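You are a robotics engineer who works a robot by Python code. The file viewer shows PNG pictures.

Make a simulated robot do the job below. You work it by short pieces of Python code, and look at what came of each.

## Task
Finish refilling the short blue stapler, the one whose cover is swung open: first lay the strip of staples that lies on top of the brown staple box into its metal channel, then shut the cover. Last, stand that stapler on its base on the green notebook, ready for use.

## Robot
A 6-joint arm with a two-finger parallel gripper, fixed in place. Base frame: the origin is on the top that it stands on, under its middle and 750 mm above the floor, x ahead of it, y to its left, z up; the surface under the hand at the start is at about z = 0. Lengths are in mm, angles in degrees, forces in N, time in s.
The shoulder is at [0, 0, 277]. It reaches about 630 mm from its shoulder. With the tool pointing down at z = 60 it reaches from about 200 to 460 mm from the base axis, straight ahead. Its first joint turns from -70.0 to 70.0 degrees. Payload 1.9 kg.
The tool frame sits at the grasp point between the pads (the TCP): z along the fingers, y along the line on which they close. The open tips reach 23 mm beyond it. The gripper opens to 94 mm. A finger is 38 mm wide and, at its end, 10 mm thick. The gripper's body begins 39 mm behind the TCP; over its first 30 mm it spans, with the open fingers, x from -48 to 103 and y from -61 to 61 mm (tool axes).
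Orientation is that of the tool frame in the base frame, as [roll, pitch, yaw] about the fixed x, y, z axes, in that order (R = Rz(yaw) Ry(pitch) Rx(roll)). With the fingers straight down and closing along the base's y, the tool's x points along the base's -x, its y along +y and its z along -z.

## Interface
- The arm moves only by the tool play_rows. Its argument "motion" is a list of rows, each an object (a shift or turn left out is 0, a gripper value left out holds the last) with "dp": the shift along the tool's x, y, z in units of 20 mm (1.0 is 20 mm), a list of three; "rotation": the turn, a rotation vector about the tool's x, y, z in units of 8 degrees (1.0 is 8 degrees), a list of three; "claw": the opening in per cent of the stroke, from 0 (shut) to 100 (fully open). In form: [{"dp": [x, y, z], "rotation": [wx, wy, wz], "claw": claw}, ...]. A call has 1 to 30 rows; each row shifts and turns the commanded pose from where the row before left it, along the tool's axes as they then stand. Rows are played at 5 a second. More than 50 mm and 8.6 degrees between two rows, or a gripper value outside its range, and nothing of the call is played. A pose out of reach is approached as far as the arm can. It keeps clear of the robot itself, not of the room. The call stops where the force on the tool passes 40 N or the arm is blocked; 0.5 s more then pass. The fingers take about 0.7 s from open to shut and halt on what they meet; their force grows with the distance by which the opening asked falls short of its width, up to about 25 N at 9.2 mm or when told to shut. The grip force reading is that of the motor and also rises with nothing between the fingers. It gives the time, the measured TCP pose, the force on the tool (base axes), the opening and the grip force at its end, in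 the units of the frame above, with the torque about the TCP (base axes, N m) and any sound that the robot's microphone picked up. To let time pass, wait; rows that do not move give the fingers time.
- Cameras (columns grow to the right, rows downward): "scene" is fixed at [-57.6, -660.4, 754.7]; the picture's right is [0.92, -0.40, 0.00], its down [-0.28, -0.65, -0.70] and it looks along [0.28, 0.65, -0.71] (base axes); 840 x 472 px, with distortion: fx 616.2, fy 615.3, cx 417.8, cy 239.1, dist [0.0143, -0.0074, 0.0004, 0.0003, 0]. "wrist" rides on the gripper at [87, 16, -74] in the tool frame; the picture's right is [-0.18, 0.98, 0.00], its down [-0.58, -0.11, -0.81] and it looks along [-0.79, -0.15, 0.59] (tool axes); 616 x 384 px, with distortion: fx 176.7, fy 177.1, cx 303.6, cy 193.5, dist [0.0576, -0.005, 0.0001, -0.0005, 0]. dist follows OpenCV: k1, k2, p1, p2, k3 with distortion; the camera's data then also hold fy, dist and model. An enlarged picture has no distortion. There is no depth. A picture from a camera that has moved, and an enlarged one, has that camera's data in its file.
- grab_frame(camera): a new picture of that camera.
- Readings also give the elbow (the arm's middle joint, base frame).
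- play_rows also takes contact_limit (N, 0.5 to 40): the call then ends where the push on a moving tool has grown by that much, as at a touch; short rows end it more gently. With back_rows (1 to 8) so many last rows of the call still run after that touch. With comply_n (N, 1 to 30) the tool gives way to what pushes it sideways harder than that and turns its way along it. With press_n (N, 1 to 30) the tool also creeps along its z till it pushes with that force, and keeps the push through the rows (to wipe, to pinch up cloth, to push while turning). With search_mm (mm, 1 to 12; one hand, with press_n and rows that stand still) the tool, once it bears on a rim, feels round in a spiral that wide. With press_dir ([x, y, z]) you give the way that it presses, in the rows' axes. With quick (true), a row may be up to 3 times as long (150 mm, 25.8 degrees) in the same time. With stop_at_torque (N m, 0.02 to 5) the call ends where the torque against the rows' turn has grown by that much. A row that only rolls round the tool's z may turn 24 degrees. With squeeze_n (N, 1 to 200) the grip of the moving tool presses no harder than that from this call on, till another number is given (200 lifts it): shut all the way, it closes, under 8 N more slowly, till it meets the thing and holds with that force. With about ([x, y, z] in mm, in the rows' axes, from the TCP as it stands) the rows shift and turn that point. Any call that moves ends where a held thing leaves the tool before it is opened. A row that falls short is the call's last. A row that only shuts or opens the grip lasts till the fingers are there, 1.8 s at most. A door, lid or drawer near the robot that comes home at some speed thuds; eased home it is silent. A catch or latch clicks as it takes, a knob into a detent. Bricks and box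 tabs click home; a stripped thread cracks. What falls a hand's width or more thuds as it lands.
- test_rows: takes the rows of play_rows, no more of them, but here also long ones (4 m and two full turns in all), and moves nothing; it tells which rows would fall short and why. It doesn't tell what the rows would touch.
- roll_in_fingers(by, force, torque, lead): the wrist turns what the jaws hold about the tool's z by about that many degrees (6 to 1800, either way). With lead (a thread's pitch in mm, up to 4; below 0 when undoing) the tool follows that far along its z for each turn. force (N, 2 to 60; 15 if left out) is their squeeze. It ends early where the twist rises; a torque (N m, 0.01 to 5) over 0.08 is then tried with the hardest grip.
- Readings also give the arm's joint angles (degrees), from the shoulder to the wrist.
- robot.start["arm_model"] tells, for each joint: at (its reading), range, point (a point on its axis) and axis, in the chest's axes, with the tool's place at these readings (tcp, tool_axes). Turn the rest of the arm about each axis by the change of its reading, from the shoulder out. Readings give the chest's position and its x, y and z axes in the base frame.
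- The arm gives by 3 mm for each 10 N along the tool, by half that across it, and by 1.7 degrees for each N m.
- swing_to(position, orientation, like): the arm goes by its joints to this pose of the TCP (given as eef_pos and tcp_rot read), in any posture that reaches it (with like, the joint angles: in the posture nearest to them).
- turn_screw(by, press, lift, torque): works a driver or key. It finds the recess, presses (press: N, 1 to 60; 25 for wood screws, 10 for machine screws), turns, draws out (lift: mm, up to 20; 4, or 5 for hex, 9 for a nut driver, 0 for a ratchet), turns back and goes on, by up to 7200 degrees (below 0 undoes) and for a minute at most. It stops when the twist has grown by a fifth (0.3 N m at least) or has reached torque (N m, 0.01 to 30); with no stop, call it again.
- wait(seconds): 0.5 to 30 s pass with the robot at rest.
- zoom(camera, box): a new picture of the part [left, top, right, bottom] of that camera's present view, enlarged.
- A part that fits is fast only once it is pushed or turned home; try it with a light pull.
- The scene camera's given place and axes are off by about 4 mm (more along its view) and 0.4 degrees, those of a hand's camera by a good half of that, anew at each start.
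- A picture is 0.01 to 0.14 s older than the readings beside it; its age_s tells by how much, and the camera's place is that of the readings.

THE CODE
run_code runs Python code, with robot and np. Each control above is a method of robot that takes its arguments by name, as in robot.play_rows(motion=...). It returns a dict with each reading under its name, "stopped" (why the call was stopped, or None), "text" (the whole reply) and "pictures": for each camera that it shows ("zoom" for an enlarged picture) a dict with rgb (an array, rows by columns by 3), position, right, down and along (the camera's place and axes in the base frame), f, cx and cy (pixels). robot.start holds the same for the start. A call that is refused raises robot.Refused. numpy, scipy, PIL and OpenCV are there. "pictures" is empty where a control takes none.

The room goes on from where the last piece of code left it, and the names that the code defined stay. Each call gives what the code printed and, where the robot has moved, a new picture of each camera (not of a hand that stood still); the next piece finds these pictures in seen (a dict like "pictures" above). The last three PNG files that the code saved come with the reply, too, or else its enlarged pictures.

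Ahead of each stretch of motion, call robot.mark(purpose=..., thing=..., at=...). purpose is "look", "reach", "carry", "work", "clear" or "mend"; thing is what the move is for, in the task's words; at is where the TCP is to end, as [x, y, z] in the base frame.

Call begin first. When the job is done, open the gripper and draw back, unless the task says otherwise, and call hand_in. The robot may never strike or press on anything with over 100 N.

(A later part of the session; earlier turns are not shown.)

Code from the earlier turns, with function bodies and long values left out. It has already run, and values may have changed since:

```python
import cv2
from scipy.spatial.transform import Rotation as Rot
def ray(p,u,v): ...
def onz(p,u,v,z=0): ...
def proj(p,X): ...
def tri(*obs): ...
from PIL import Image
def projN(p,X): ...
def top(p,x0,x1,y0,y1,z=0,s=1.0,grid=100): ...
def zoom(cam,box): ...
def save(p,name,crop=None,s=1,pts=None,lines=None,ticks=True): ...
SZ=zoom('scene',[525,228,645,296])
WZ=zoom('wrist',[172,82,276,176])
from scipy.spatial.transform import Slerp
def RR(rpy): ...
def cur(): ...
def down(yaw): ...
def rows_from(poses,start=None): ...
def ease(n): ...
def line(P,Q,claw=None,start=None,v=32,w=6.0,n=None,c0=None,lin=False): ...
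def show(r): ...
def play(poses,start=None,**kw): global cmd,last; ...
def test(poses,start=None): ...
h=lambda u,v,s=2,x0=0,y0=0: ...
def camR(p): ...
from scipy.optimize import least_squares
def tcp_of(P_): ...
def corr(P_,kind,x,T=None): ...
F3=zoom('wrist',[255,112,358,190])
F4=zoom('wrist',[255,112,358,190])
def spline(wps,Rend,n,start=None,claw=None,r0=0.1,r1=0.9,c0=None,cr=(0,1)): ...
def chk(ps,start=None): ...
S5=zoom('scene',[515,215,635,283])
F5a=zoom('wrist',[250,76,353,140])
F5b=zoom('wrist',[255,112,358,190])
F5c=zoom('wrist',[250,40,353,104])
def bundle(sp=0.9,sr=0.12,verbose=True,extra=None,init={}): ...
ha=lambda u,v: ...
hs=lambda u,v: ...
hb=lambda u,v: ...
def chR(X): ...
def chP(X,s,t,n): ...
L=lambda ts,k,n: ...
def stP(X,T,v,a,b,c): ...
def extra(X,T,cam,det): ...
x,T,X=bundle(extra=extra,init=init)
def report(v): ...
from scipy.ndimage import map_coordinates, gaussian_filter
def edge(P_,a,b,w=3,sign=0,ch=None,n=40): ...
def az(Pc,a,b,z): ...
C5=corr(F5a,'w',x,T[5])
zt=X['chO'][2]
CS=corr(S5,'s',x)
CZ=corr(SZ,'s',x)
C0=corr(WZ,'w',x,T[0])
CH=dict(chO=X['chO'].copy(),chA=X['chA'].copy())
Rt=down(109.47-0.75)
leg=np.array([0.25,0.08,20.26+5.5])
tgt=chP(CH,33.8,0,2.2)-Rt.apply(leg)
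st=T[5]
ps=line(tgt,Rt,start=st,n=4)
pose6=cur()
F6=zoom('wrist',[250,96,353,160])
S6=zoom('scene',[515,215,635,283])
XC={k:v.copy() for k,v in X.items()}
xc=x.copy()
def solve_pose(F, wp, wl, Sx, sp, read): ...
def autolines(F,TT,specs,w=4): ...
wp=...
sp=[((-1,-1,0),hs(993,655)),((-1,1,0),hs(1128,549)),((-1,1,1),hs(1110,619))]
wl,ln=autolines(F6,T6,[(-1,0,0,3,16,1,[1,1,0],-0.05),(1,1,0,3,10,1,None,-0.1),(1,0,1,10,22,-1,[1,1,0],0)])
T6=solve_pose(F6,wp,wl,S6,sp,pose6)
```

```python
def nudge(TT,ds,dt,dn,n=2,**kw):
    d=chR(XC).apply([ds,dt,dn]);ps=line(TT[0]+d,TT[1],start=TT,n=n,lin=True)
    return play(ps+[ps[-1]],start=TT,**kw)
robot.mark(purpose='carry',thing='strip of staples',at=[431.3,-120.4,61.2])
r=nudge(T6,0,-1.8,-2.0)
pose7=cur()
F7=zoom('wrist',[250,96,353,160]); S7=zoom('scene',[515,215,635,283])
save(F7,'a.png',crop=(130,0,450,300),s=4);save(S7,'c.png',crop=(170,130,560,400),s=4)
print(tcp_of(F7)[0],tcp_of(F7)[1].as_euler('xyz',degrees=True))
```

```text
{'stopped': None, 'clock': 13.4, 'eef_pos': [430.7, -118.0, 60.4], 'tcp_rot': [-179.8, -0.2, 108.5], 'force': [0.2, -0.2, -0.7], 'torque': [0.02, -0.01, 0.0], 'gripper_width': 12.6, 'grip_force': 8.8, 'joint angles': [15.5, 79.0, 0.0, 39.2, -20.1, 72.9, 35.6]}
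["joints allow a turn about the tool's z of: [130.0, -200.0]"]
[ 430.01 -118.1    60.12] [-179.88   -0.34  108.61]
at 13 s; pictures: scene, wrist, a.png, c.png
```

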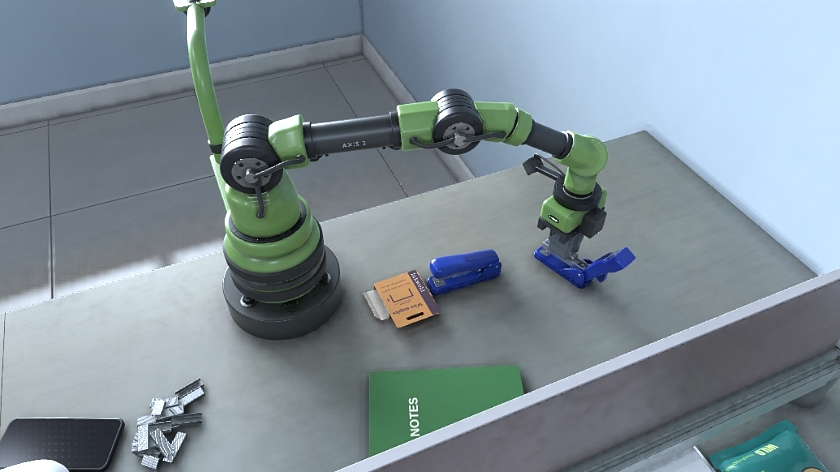

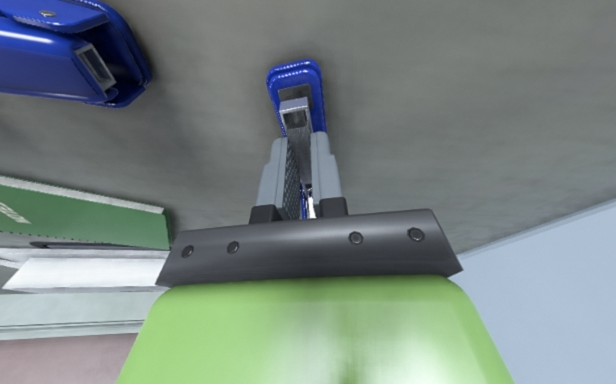

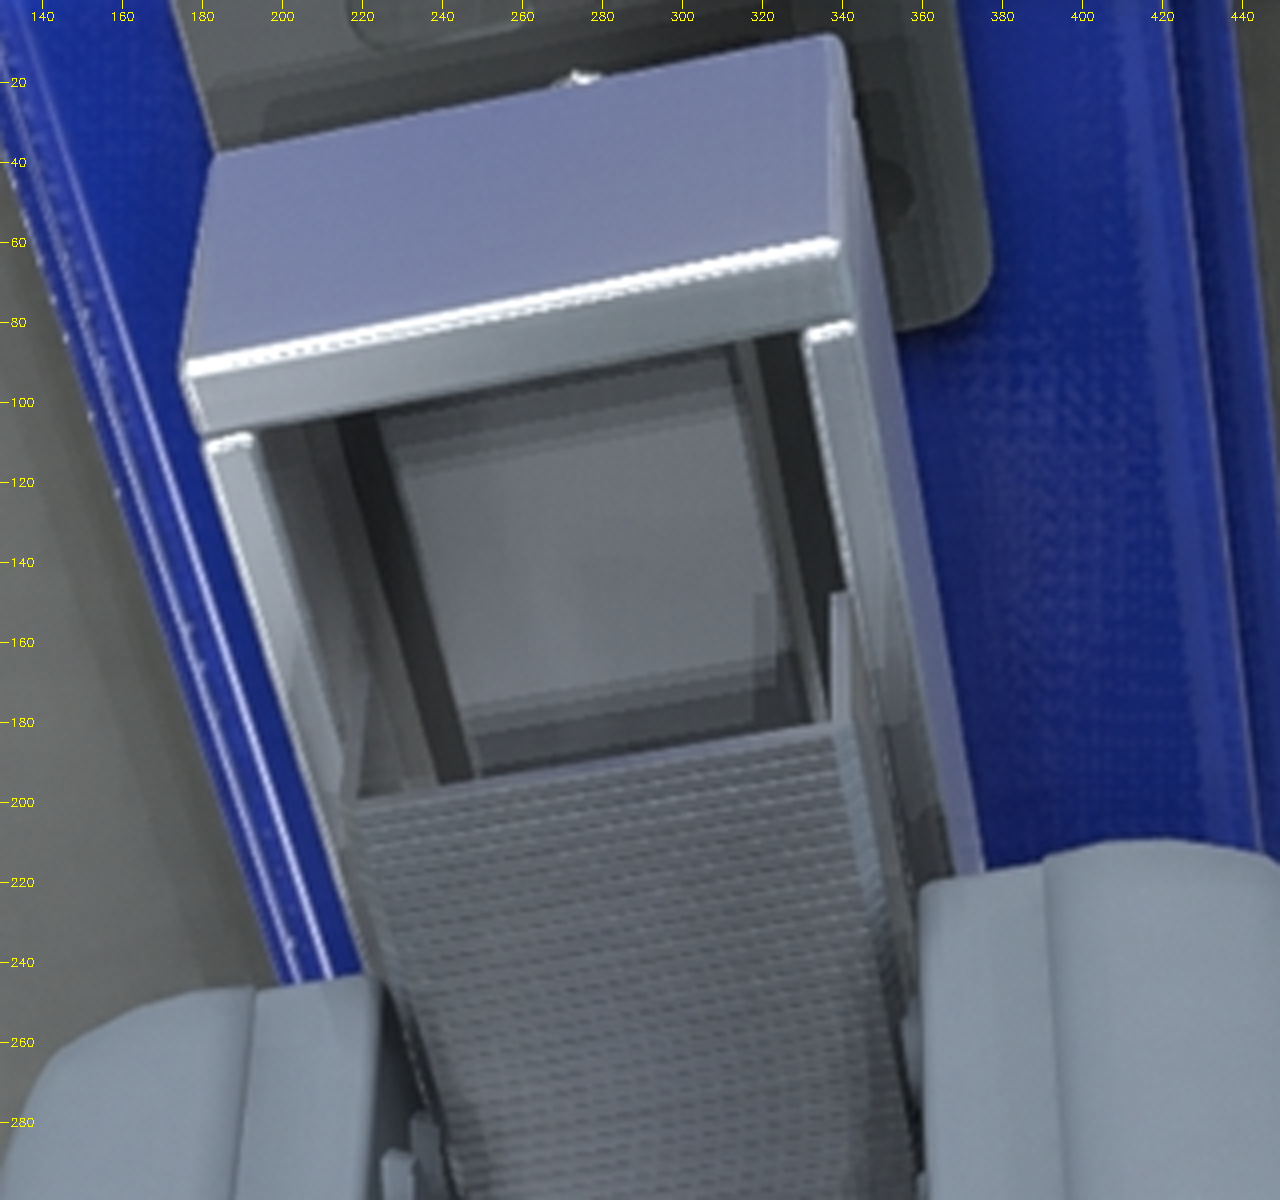

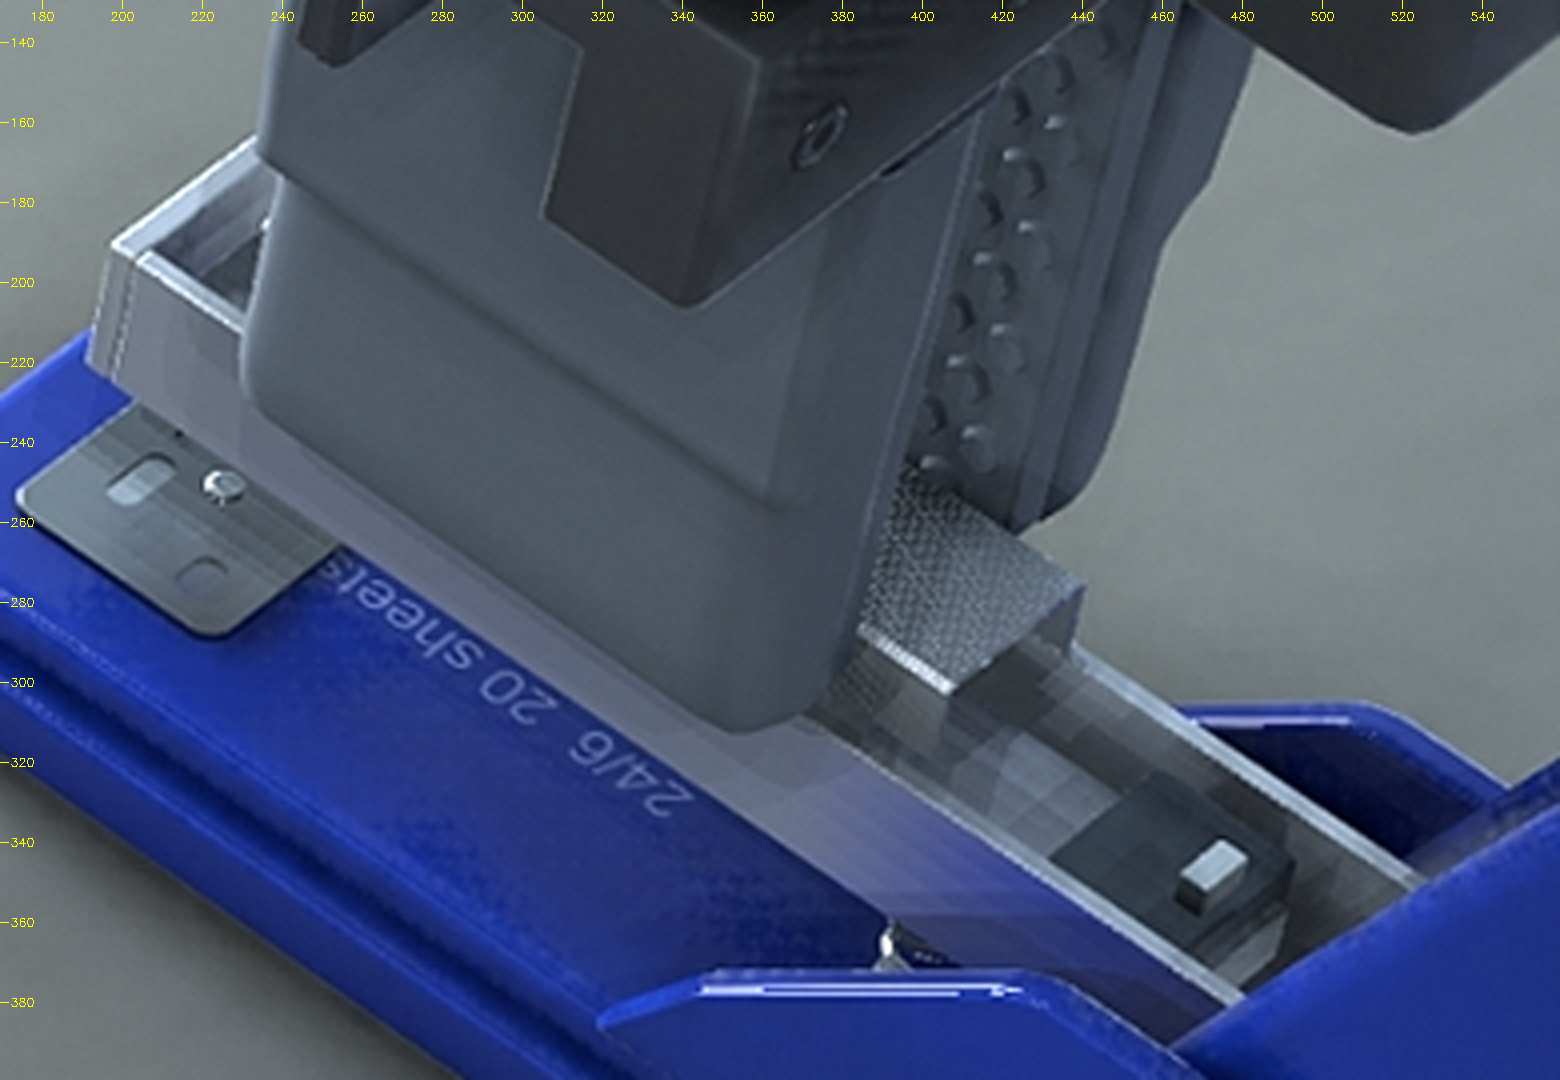

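```python
hw=lambda u,v:h(u,v,4,130,0)
wp=[(lambda X:chP(X,0,X['chD'][0],0),hw(845,235)),(lambda X:chP(X,X['chE'][0],-X['chD'][1],0),hw(253,427)),(lambda X:chP(X,X['chE'][0],X['chD'][1],0),hw(802,330)),(lambda X:chP(X,0,-X['chD'][0],0),hw(180,368))]
sp=[((-1,-1,0),hs(953,688)),((-1,1,0),hs(1086,584)),((-1,1,1),hs(1070,654))]
T7=solve_pose(F7,wp,[],S7,sp,pose7)
wl,ln=autolines(F7,T7,[(-1,0,0,3,14,1,[1,1,0],-0.05),(1,1,0,3,8,1,None,-0.1),(1,0,1,10,20,-1,[1,1,0],0)])
T7=solve_pose(F7,wp,wl,S7,sp,pose7)
```

```text
res [ 0.48 -0.52  0.1  -0.36 -0.03  0.76 -0.02  0.56  0.18  0.47 -0.04 -0.14
 -1.37 -1.78 -1.83  1.26 -0.33  0.16 -0.94 -1.2 ]
[ 431.32 -119.08   60.46] [-179.83   -0.23  108.63]
leg end 1 [8.32 0.44 0.76]
leg end -1 [58.62  0.39  0.73]
-1 0 0 [ 0.13 -0.04] [-0.04  0.01] 0.05 20
1 1 0 [ 0.09 -0.02] [ 0.06 -0.01] 0.05 20
1 0 1 [-0.24  0.04] [-0.05  0.01] 0.05 20
res [ 0.48 -0.52  0.1  -0.22 -0.2   0.87  0.01  0.54  0.21  0.45 -0.02 -0.15
 -1.34 -1.79 -0.27  0.11 -0.19 -0.14  0.52 -0.   -1.81  1.22 -0.33  0.1
 -0.93 -1.26]
[ 431.32 -119.08   60.47] [-179.85   -0.24  108.64]
leg end 1 [8.31 0.44 0.77]
leg end -1 [58.61  0.4   0.73]
at 13 s; pictures: none, as the robot has not moved
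```

```python
robot.mark(purpose='carry',thing='strip of staples',at=[431.0,-119.3,57.3])
Rc=chR(XC)
ps=[(T7[0]+Rc.apply(d),T7[1]) for d in([0,-0.3,-0.5],[0,-0.3,-1.9],[0,-0.3,-3.3],[0,-0.3,-3.3])]
r=play(ps,start=T7,contact_limit=2.5)
pose8=cur()
F8=zoom('wrist',[250,96,353,160]); S8=zoom('scene',[515,215,635,283])
save(F8,'a.png',crop=(130,0,450,300),s=4);save(S8,'c.png',crop=(170,130,560,400),s=4)
print(tcp_of(F8)[0],tcp_of(F8)[1].as_euler('xyz',degrees=True))
```

```text
{'stopped': "stopped in row 4: the force on the tool changed by as much as was asked; the commanded pose now lies on the row's line, as far along as the tool got", 'clock': 14.6, 'eef_pos': [431.1, -118.9, 60.8], 'tcp_rot': [-179.9, -0.3, 108.5], 'force': [1.3, 0.0, 1.7], 'torque': [0.01, 0.02, -0.01], 'gripper_width': 12.6, 'grip_force': 8.7, 'joint angles': [15.5, 79.1, 0.0, 39.1, -20.1, 72.9, 35.6]}
["joints allow a turn about the tool's z of: [130.0, -200.0]", "stopped in row 4: the force on the tool changed by as much as was asked; the commanded pose now lies on the row's line, as far along as the tool got"]
[ 430.02 -118.62   60.77] [179.99  -0.28 108.56]
at 15 s; pictures: scene, wrist, a.png, c.png
```

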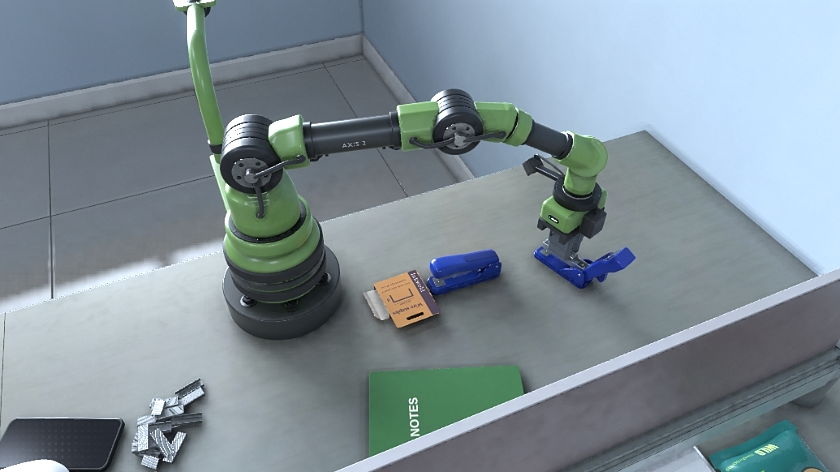

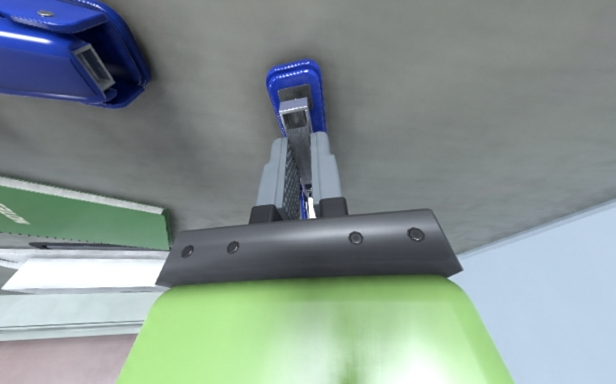

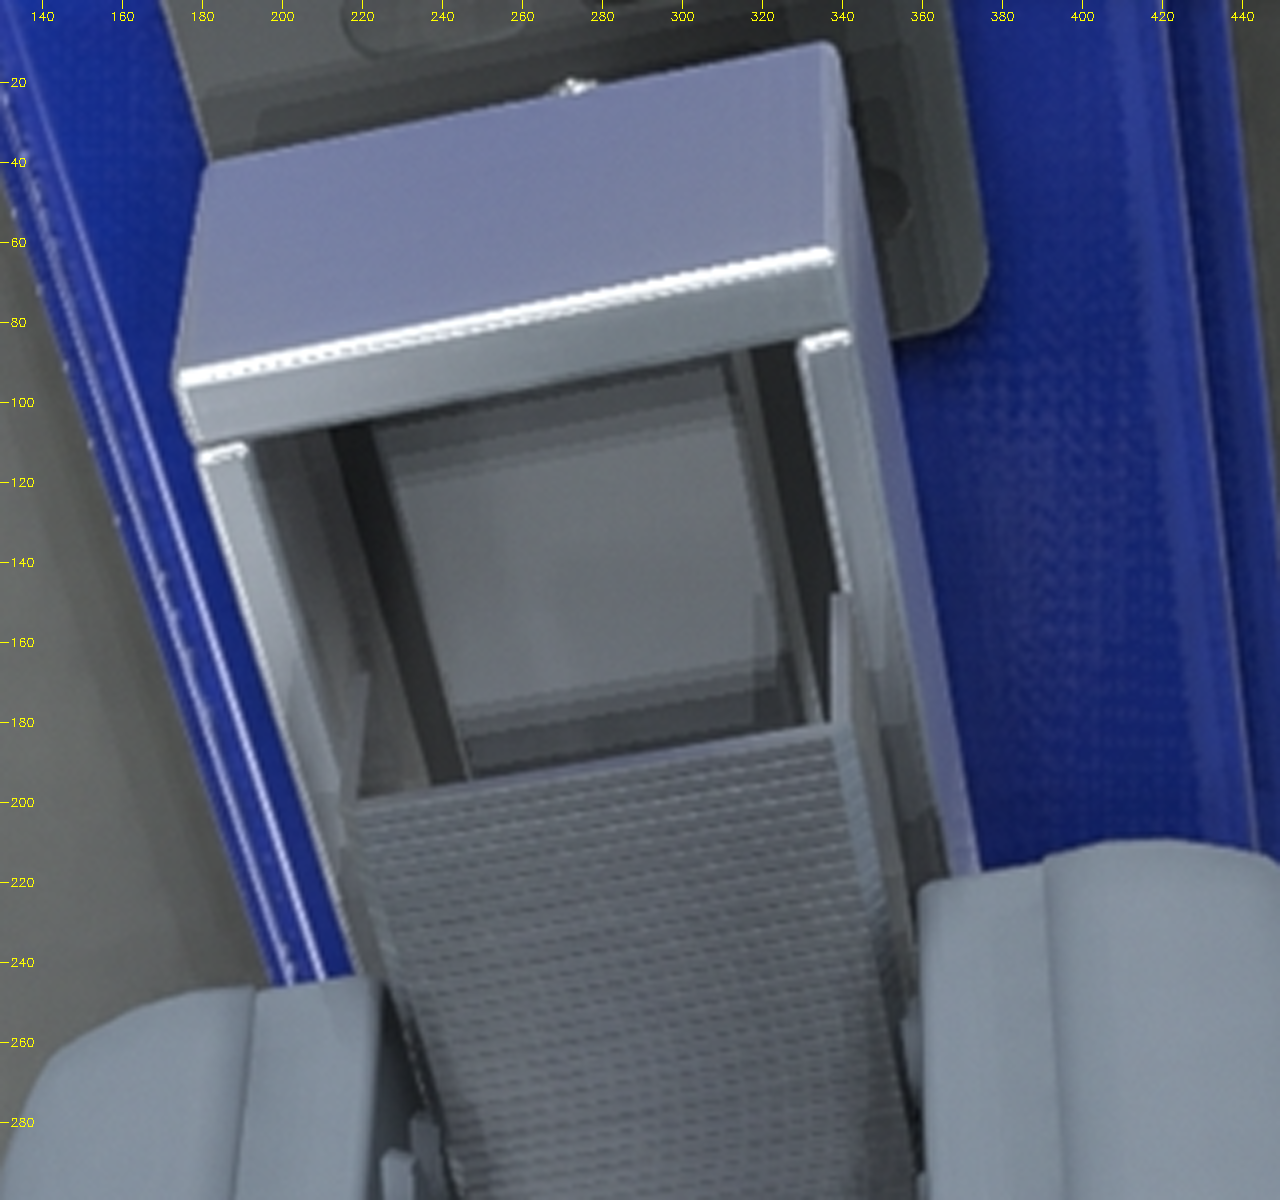

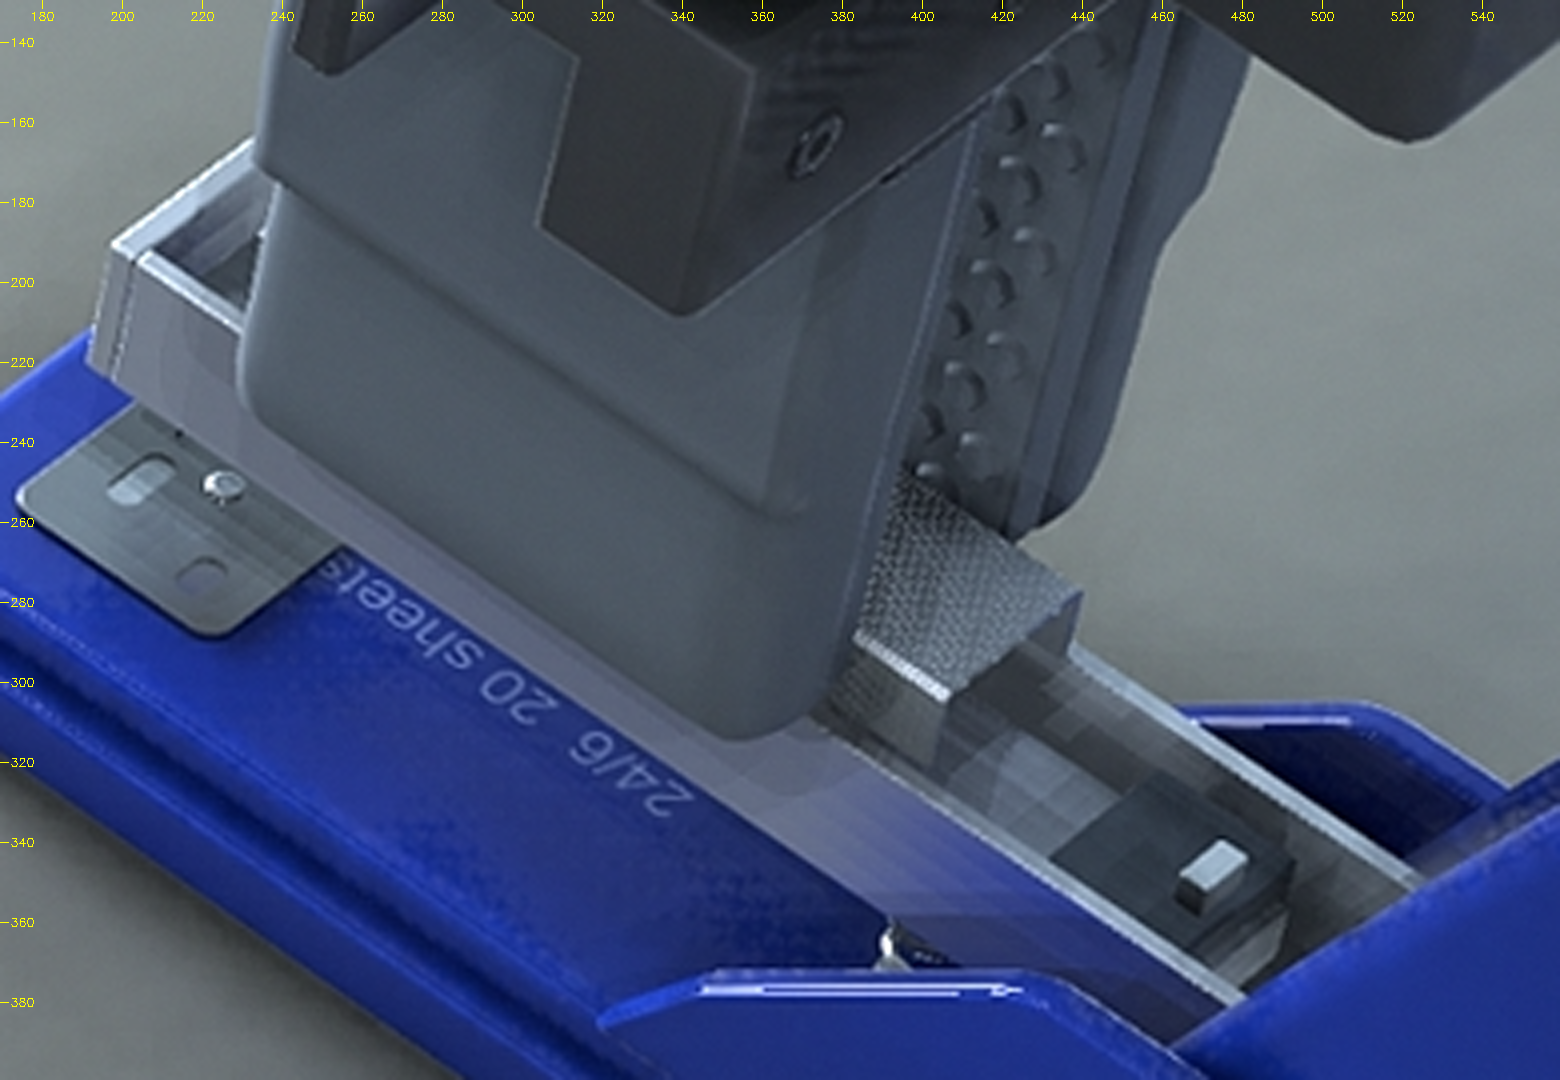

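```python
wp=[(lambda X:chP(X,0,X['chD'][0],0),hw(840,245)),(lambda X:chP(X,X['chE'][0],-X['chD'][1],0),hw(246,438)),(lambda X:chP(X,X['chE'][0],X['chD'][1],0),hw(797,341)),(lambda X:chP(X,0,-X['chD'][0],0),hw(173,378))]
sp=[((-1,-1,0),hs(950,696)),((-1,1,0),hs(1083,591))]
T8=solve_pose(F8,wp,[],S8,sp,pose8)
wl,ln=autolines(F8,T8,[(-1,0,0,3,14,1,[1,1,0],-0.05),(1,1,0,3,7.5,1,None,-0.1),(1,0,1,10,20,-1,[1,1,0],0)])
T8=solve_pose(F8,wp,wl,S8,sp,pose8)
```

```text
res [ 0.39 -0.16 -0.39 -0.09 -0.03  0.26  0.06  0.62  0.54  0.65  0.06 -0.29
 -1.1  -1.32 -1.37  0.42  0.21 -0.42]
[ 431.34 -119.08   60.01] [-179.95   -0.28  108.56]
leg end 1 [8.3  0.54 0.33]
leg end -1 [58.6   0.43  0.26]
-1 0 0 [ 0.04 -0.01] [-0.27  0.08] 0.03 20
1 1 0 [ 0.16 -0.03] [ 0.13 -0.02] 0.05 20
1 0 1 [-0.14  0.02] [-0.02  0.  ] 0.05 20
res [ 0.39 -0.17 -0.4  -0.05 -0.17  0.49  0.12  0.65  0.54  0.66  0.11 -0.24
 -1.1  -1.31 -0.14  0.56 -0.33 -0.29  0.31 -0.06 -1.28  0.53  0.28 -0.33]
[ 431.34 -119.09   59.98] [-179.97   -0.28  108.58]
leg end 1 [8.31 0.54 0.3 ]
leg end -1 [58.61  0.45  0.23]
at 15 s; pictures: none, as the robot has not moved
```

```python
robot.mark(purpose='carry',thing='strip of staples',at=[430.8,-119.3,57.5])
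ps=[(T8[0]+Rc.apply(d),T8[1]) for d in([0,-0.45,0],[0,-0.9,0],[0,-0.9,-0.2],[0,-0.9,-1.2],[0,-0.9,-2.3],[0,-0.9,-2.3])]
r=play(ps,start=T8,contact_limit=3.5)
pose9=cur()
F9=zoom('wrist',[250,96,353,160]); S9=zoom('scene',[515,215,635,283])
save(F9,'a.png',crop=(130,0,450,300),s=4);save(S9,'c.png',crop=(170,130,560,400),s=4)
print(tcp_of(F9)[0],tcp_of(F9)[1].as_euler('xyz',degrees=True))
```

```text
{'stopped': None, 'clock': 16.0, 'eef_pos': [431.0, -119.6, 57.9], 'tcp_rot': [-179.9, -0.2, 108.6], 'force': [0.2, 0.2, 0.2], 'torque': [-0.01, -0.03, 0.01], 'gripper_width': 12.6, 'grip_force': 9.3, 'joint angles': [15.5, 79.3, 0.0, 39.5, -19.9, 72.3, 35.7]}
["joints allow a turn about the tool's z of: [130.0, -200.0]"]
[ 429.6  -117.43   57.82] [-179.96   -0.26  108.71]
at 16 s; pictures: scene, wrist, a.png, c.png
```

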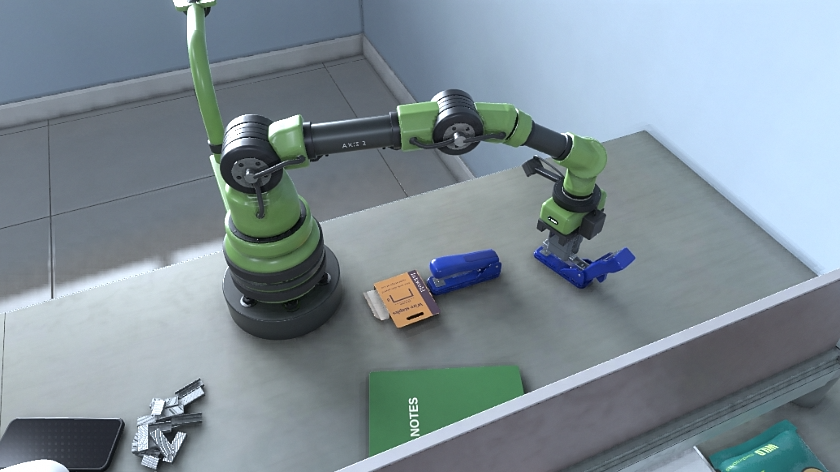

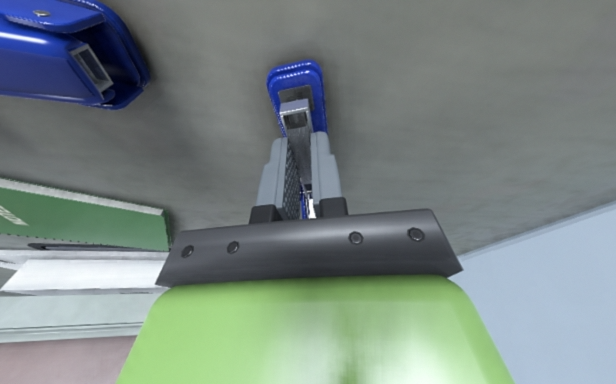

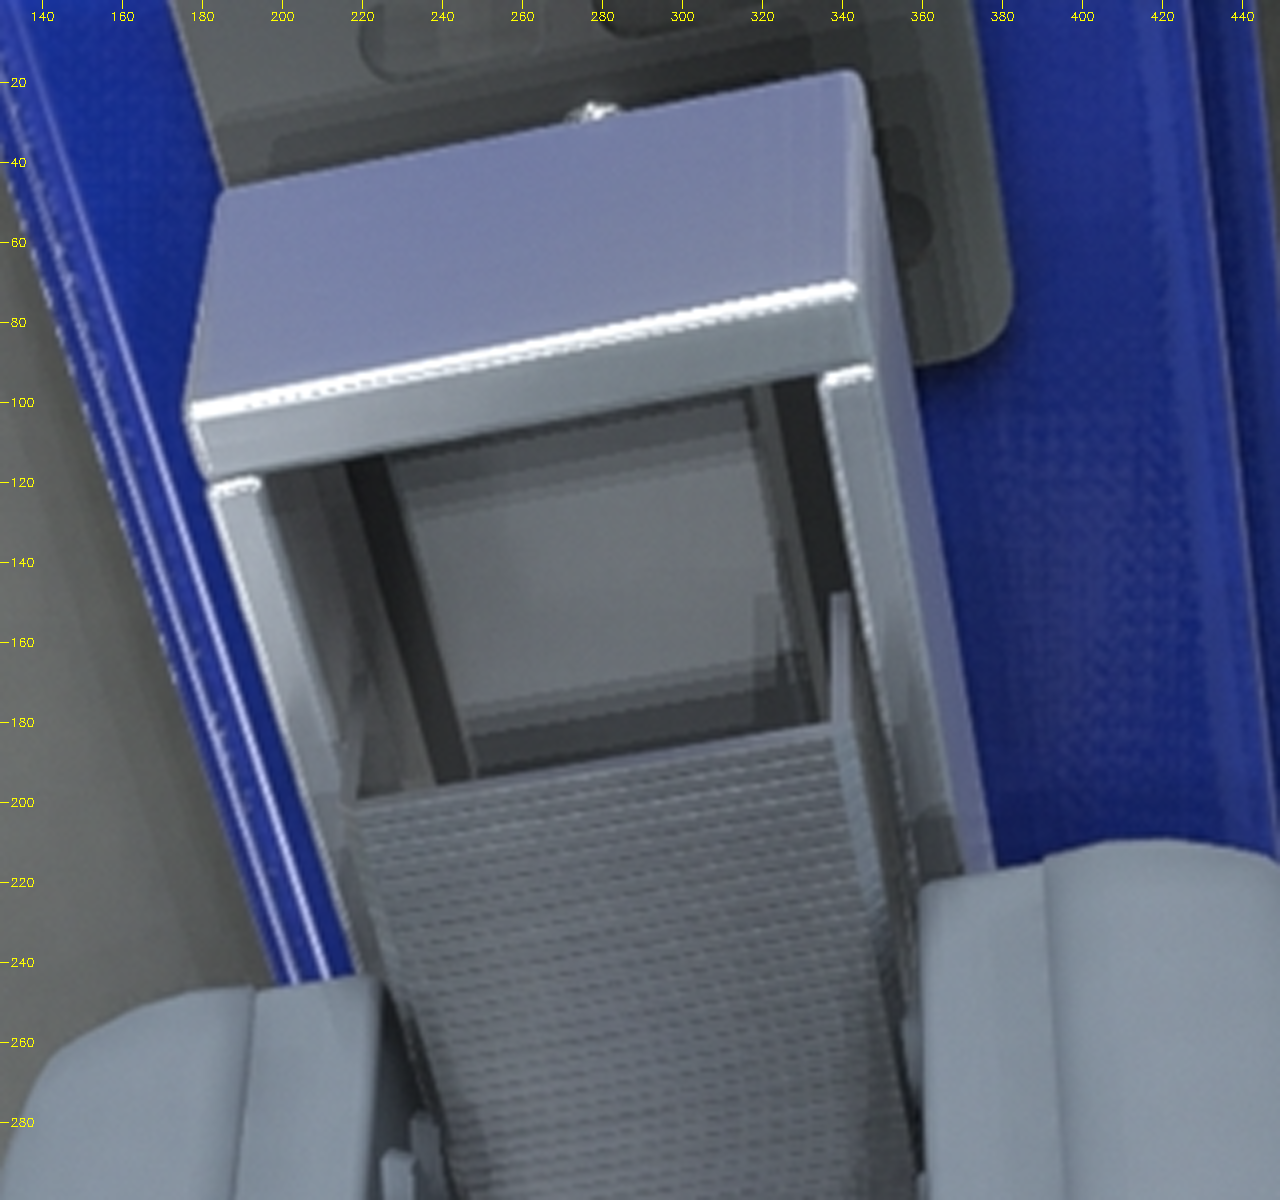

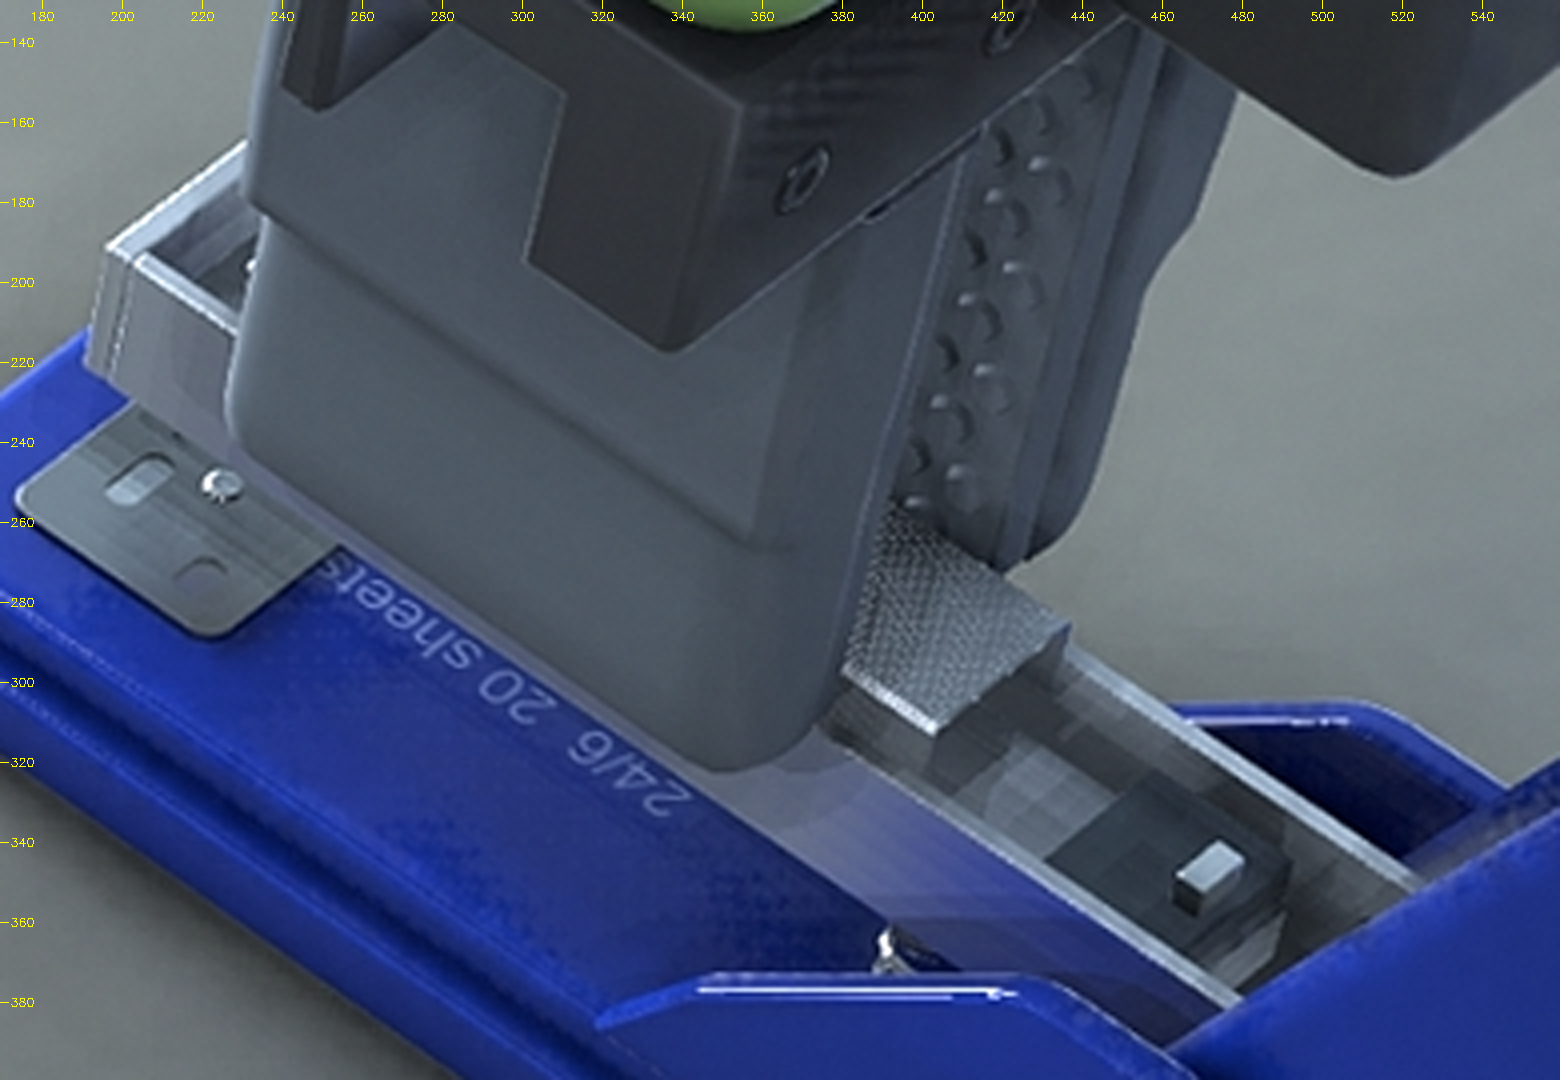

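```python
robot.mark(purpose='clear',thing='strip of staples',at=[431,-119.3,58])
r=robot.play_rows(motion=[{'claw':24}]);last=r;show(r)
F10=zoom('wrist',[250,96,353,200]); S10=zoom('scene',[515,215,635,283])
save(F10,'a.png',crop=(150,0,470,384),s=3.5);save(S10,'c.png',crop=(170,130,560,400),s=4)
```

```text
{'stopped': None, 'clock': 16.6, 'eef_pos': [431.0, -119.6, 57.8], 'tcp_rot': [-179.9, -0.2, 108.6], 'force': [0.6, 0.2, 0.1], 'torque': [-0.01, 0.02, -0.04], 'gripper_width': 22.1, 'grip_force': 0.1, 'joint angles': [15.5, 79.3, 0.0, 39.5, -19.9, 72.3, 35.7]}
['mean force: [0.29, -0.07, 0.19]', "joints allow a turn about the tool's z of: [130.0, -200.0]"]
at 17 s; pictures: scene, wrist, a.png, c.png
```

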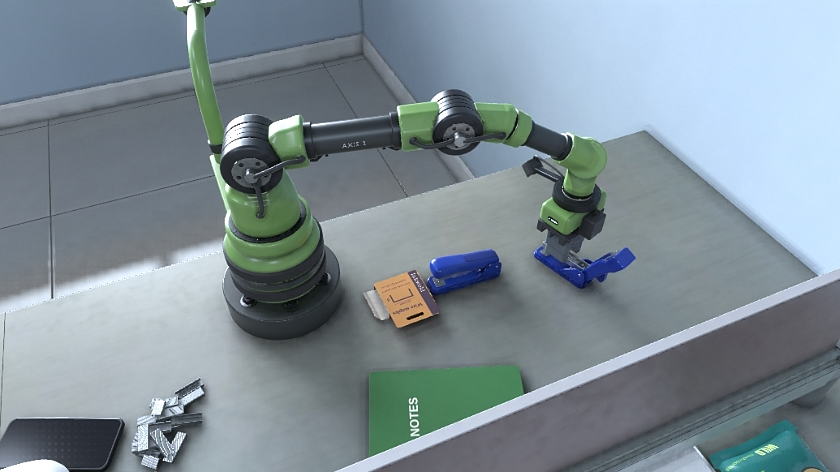

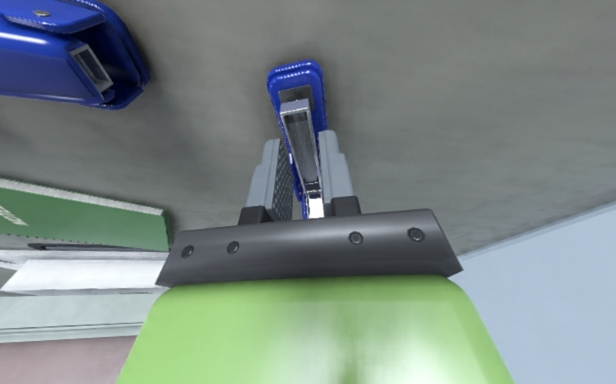

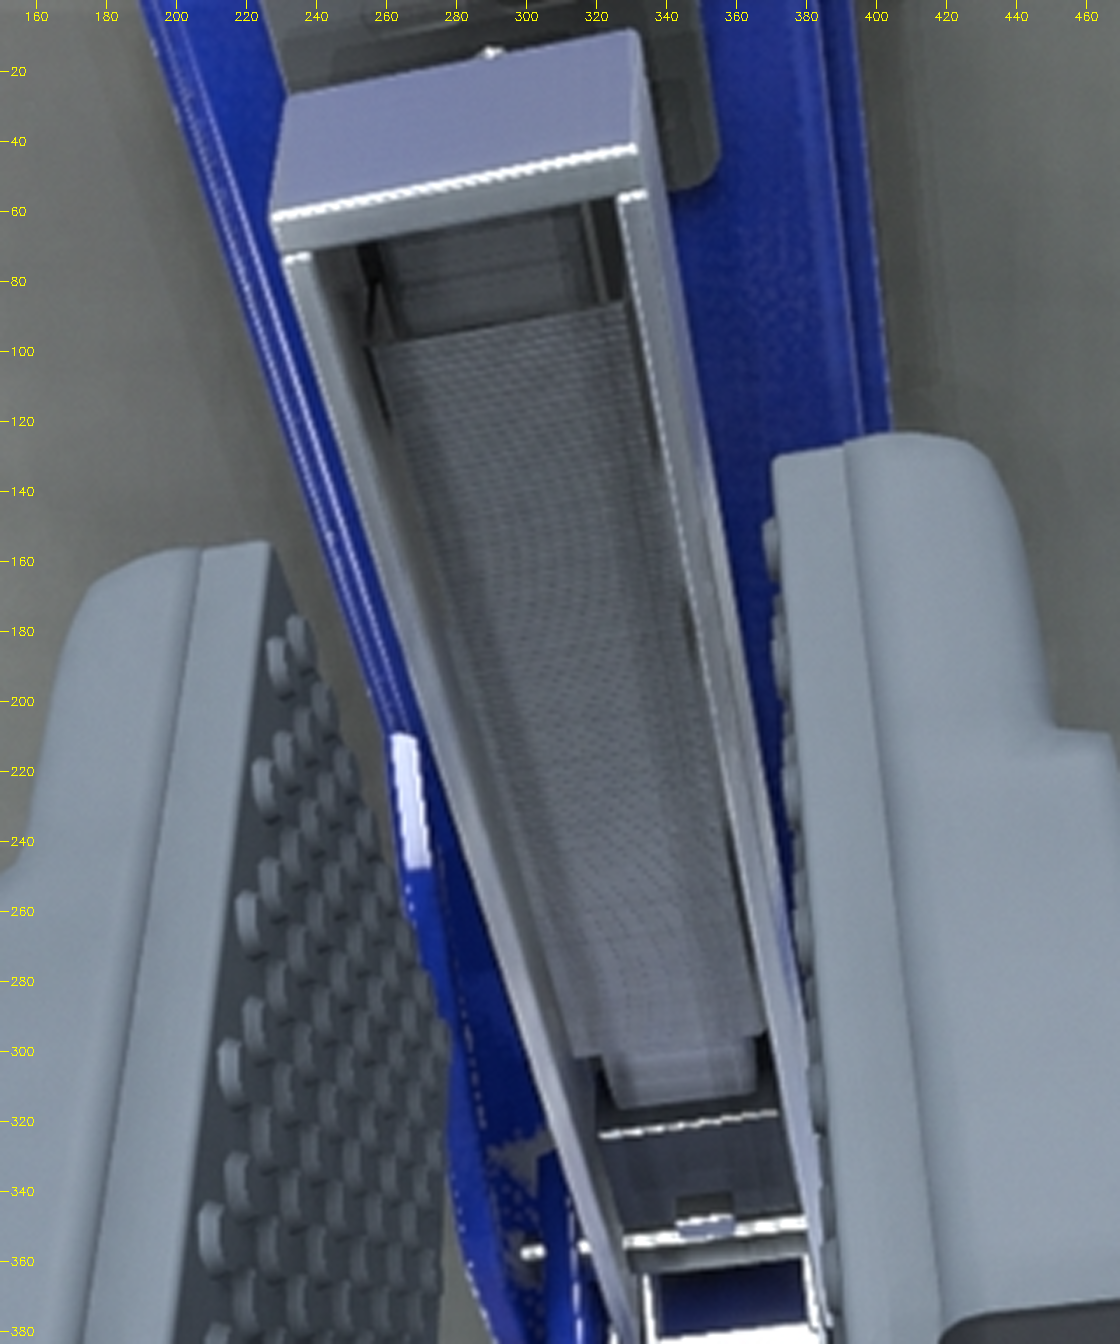

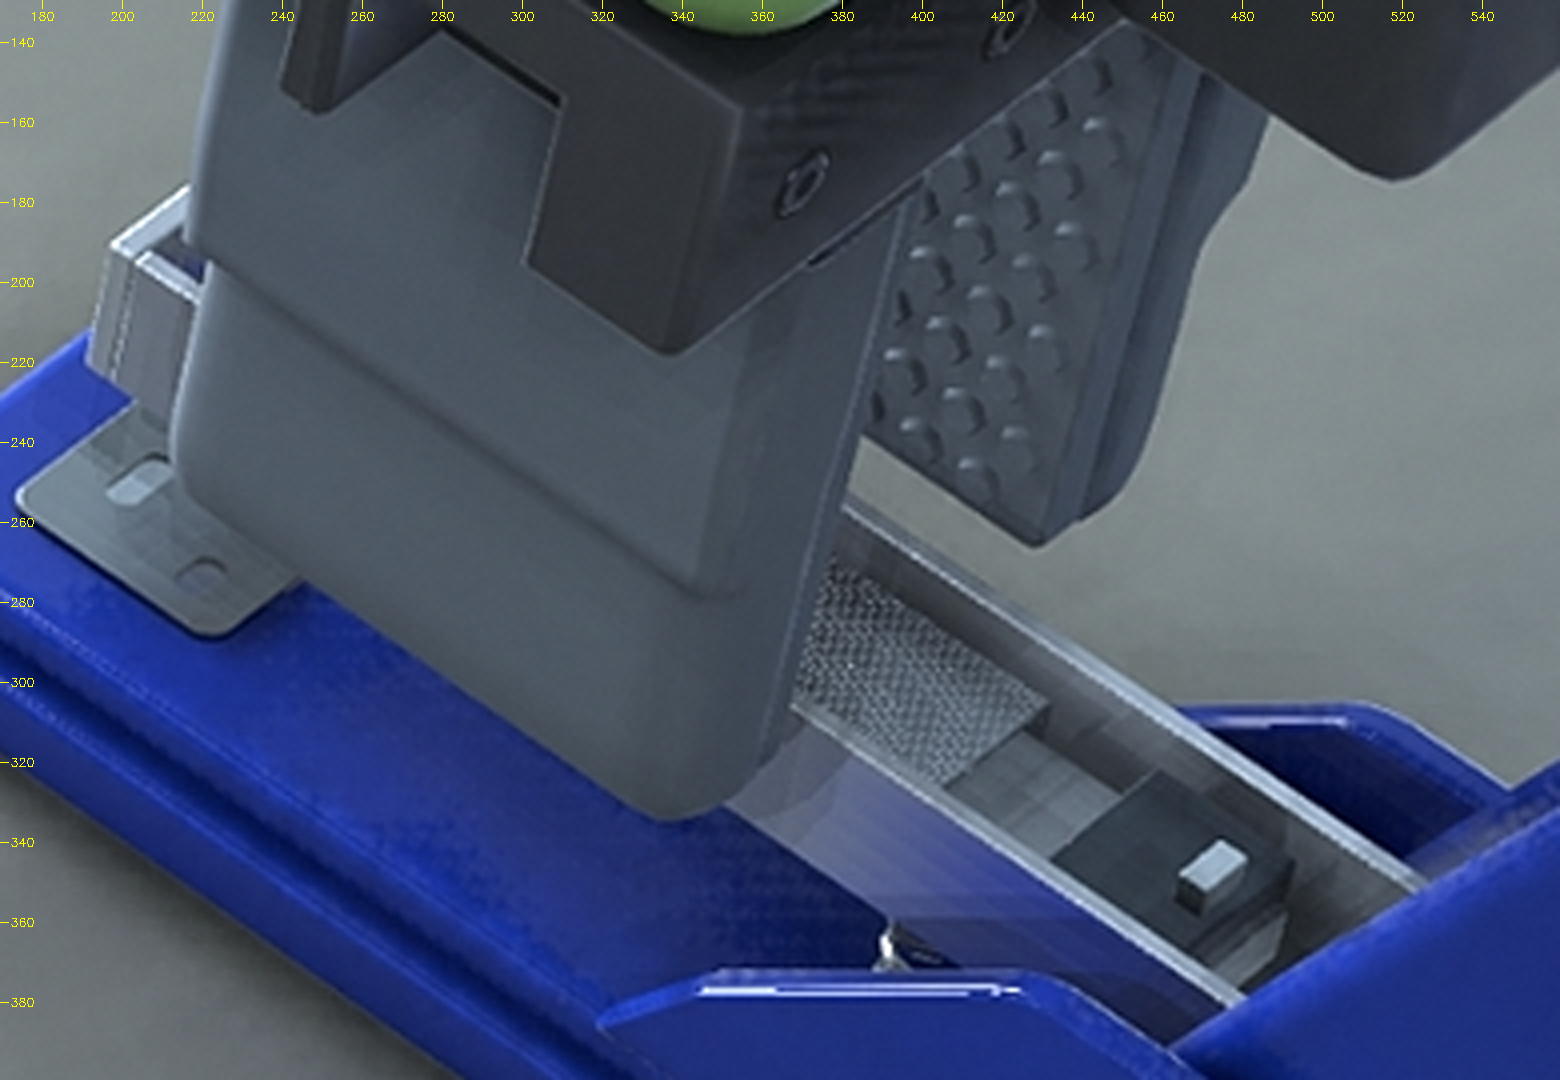

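```python
def side(Pc,t,s0=-25,s1=175,z0=-5,z1=125,sc=7):
    ss=np.arange(s0,s1,1/sc);zz=np.arange(z1,z0,-1/sc);Sg,Zg=np.meshgrid(ss,zz)
    Q=XC['chO']+Rc.apply(np.stack([Sg.ravel(),np.full(Sg.size,t),Zg.ravel()-XC['chO'][2]],-1));u,v=projN(Pc,Q.reshape(*Sg.shape,3))
    im=cv2.remap(Pc['rgb'],u,v,cv2.INTER_CUBIC)
    for g in range(-20,s1,20): cv2.line(im,(int((g-s0)*sc),0),(int((g-s0)*sc),im.shape[0]),(255,255,0),1);cv2.putText(im,str(g),(int((g-s0)*sc)+2,12),0,0.45,(255,0,0),1)
    for g in range(0,z1,20): cv2.line(im,(0,int((z1-g)*sc)),(im.shape[1],int((z1-g)*sc)),(255,255,0),1);cv2.putText(im,str(g),(2,int((z1-g)*sc)-2),0,0.45,(255,0,0),1)
    return im
def ch(Q): q=Rc.inv().apply(np.array(Q)-XC['chO']);return q+[0,0,XC['chO'][2]]   # (s,t,z)
def wld(s,t,z): return XC['chO']+Rc.apply([s,t,z-XC['chO'][2]])
CZ=corr(SZ,'s',xc);C0=corr(WZ,'w',xc,T[0])
for n,a,b in [('covTopA',(1368,572),(250,655)),('covBotA',(1243,402),(300,640)),('drvA',(1237,356),(358,655)),('drvB',(1310,298),(408,693)),('skirtA',(1057,436),(390,562)),('pin',(762,658),(533,336))]:
    q,e=tri((CZ,*h(*a)),(C0,*h(*b)));print(n,ch(q),e)
Image.fromarray(side(CZ,-13)).save('a.png')
Image.fromarray(side(CZ,13)).save('b.png')
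Image.fromarray(side(C0,-13)).save('c.png')
```

```text
covTopA [144.4  -15.34  93.68] [0.77, 0.77]
covBotA [124.27 -13.82 100.73] [0.98, 0.98]
drvA [119.16  -5.62  98.84] [0.02, 0.02]
drvB [119.56   6.43  99.4 ] [0.14, 0.14]
skirtA [106.91 -13.31  83.26] [1.15, 1.15]
pin [ 82.18 -16.82  28.36] [0.14, 0.14]
at 17 s; pictures: a.png, b.png, c.png
```

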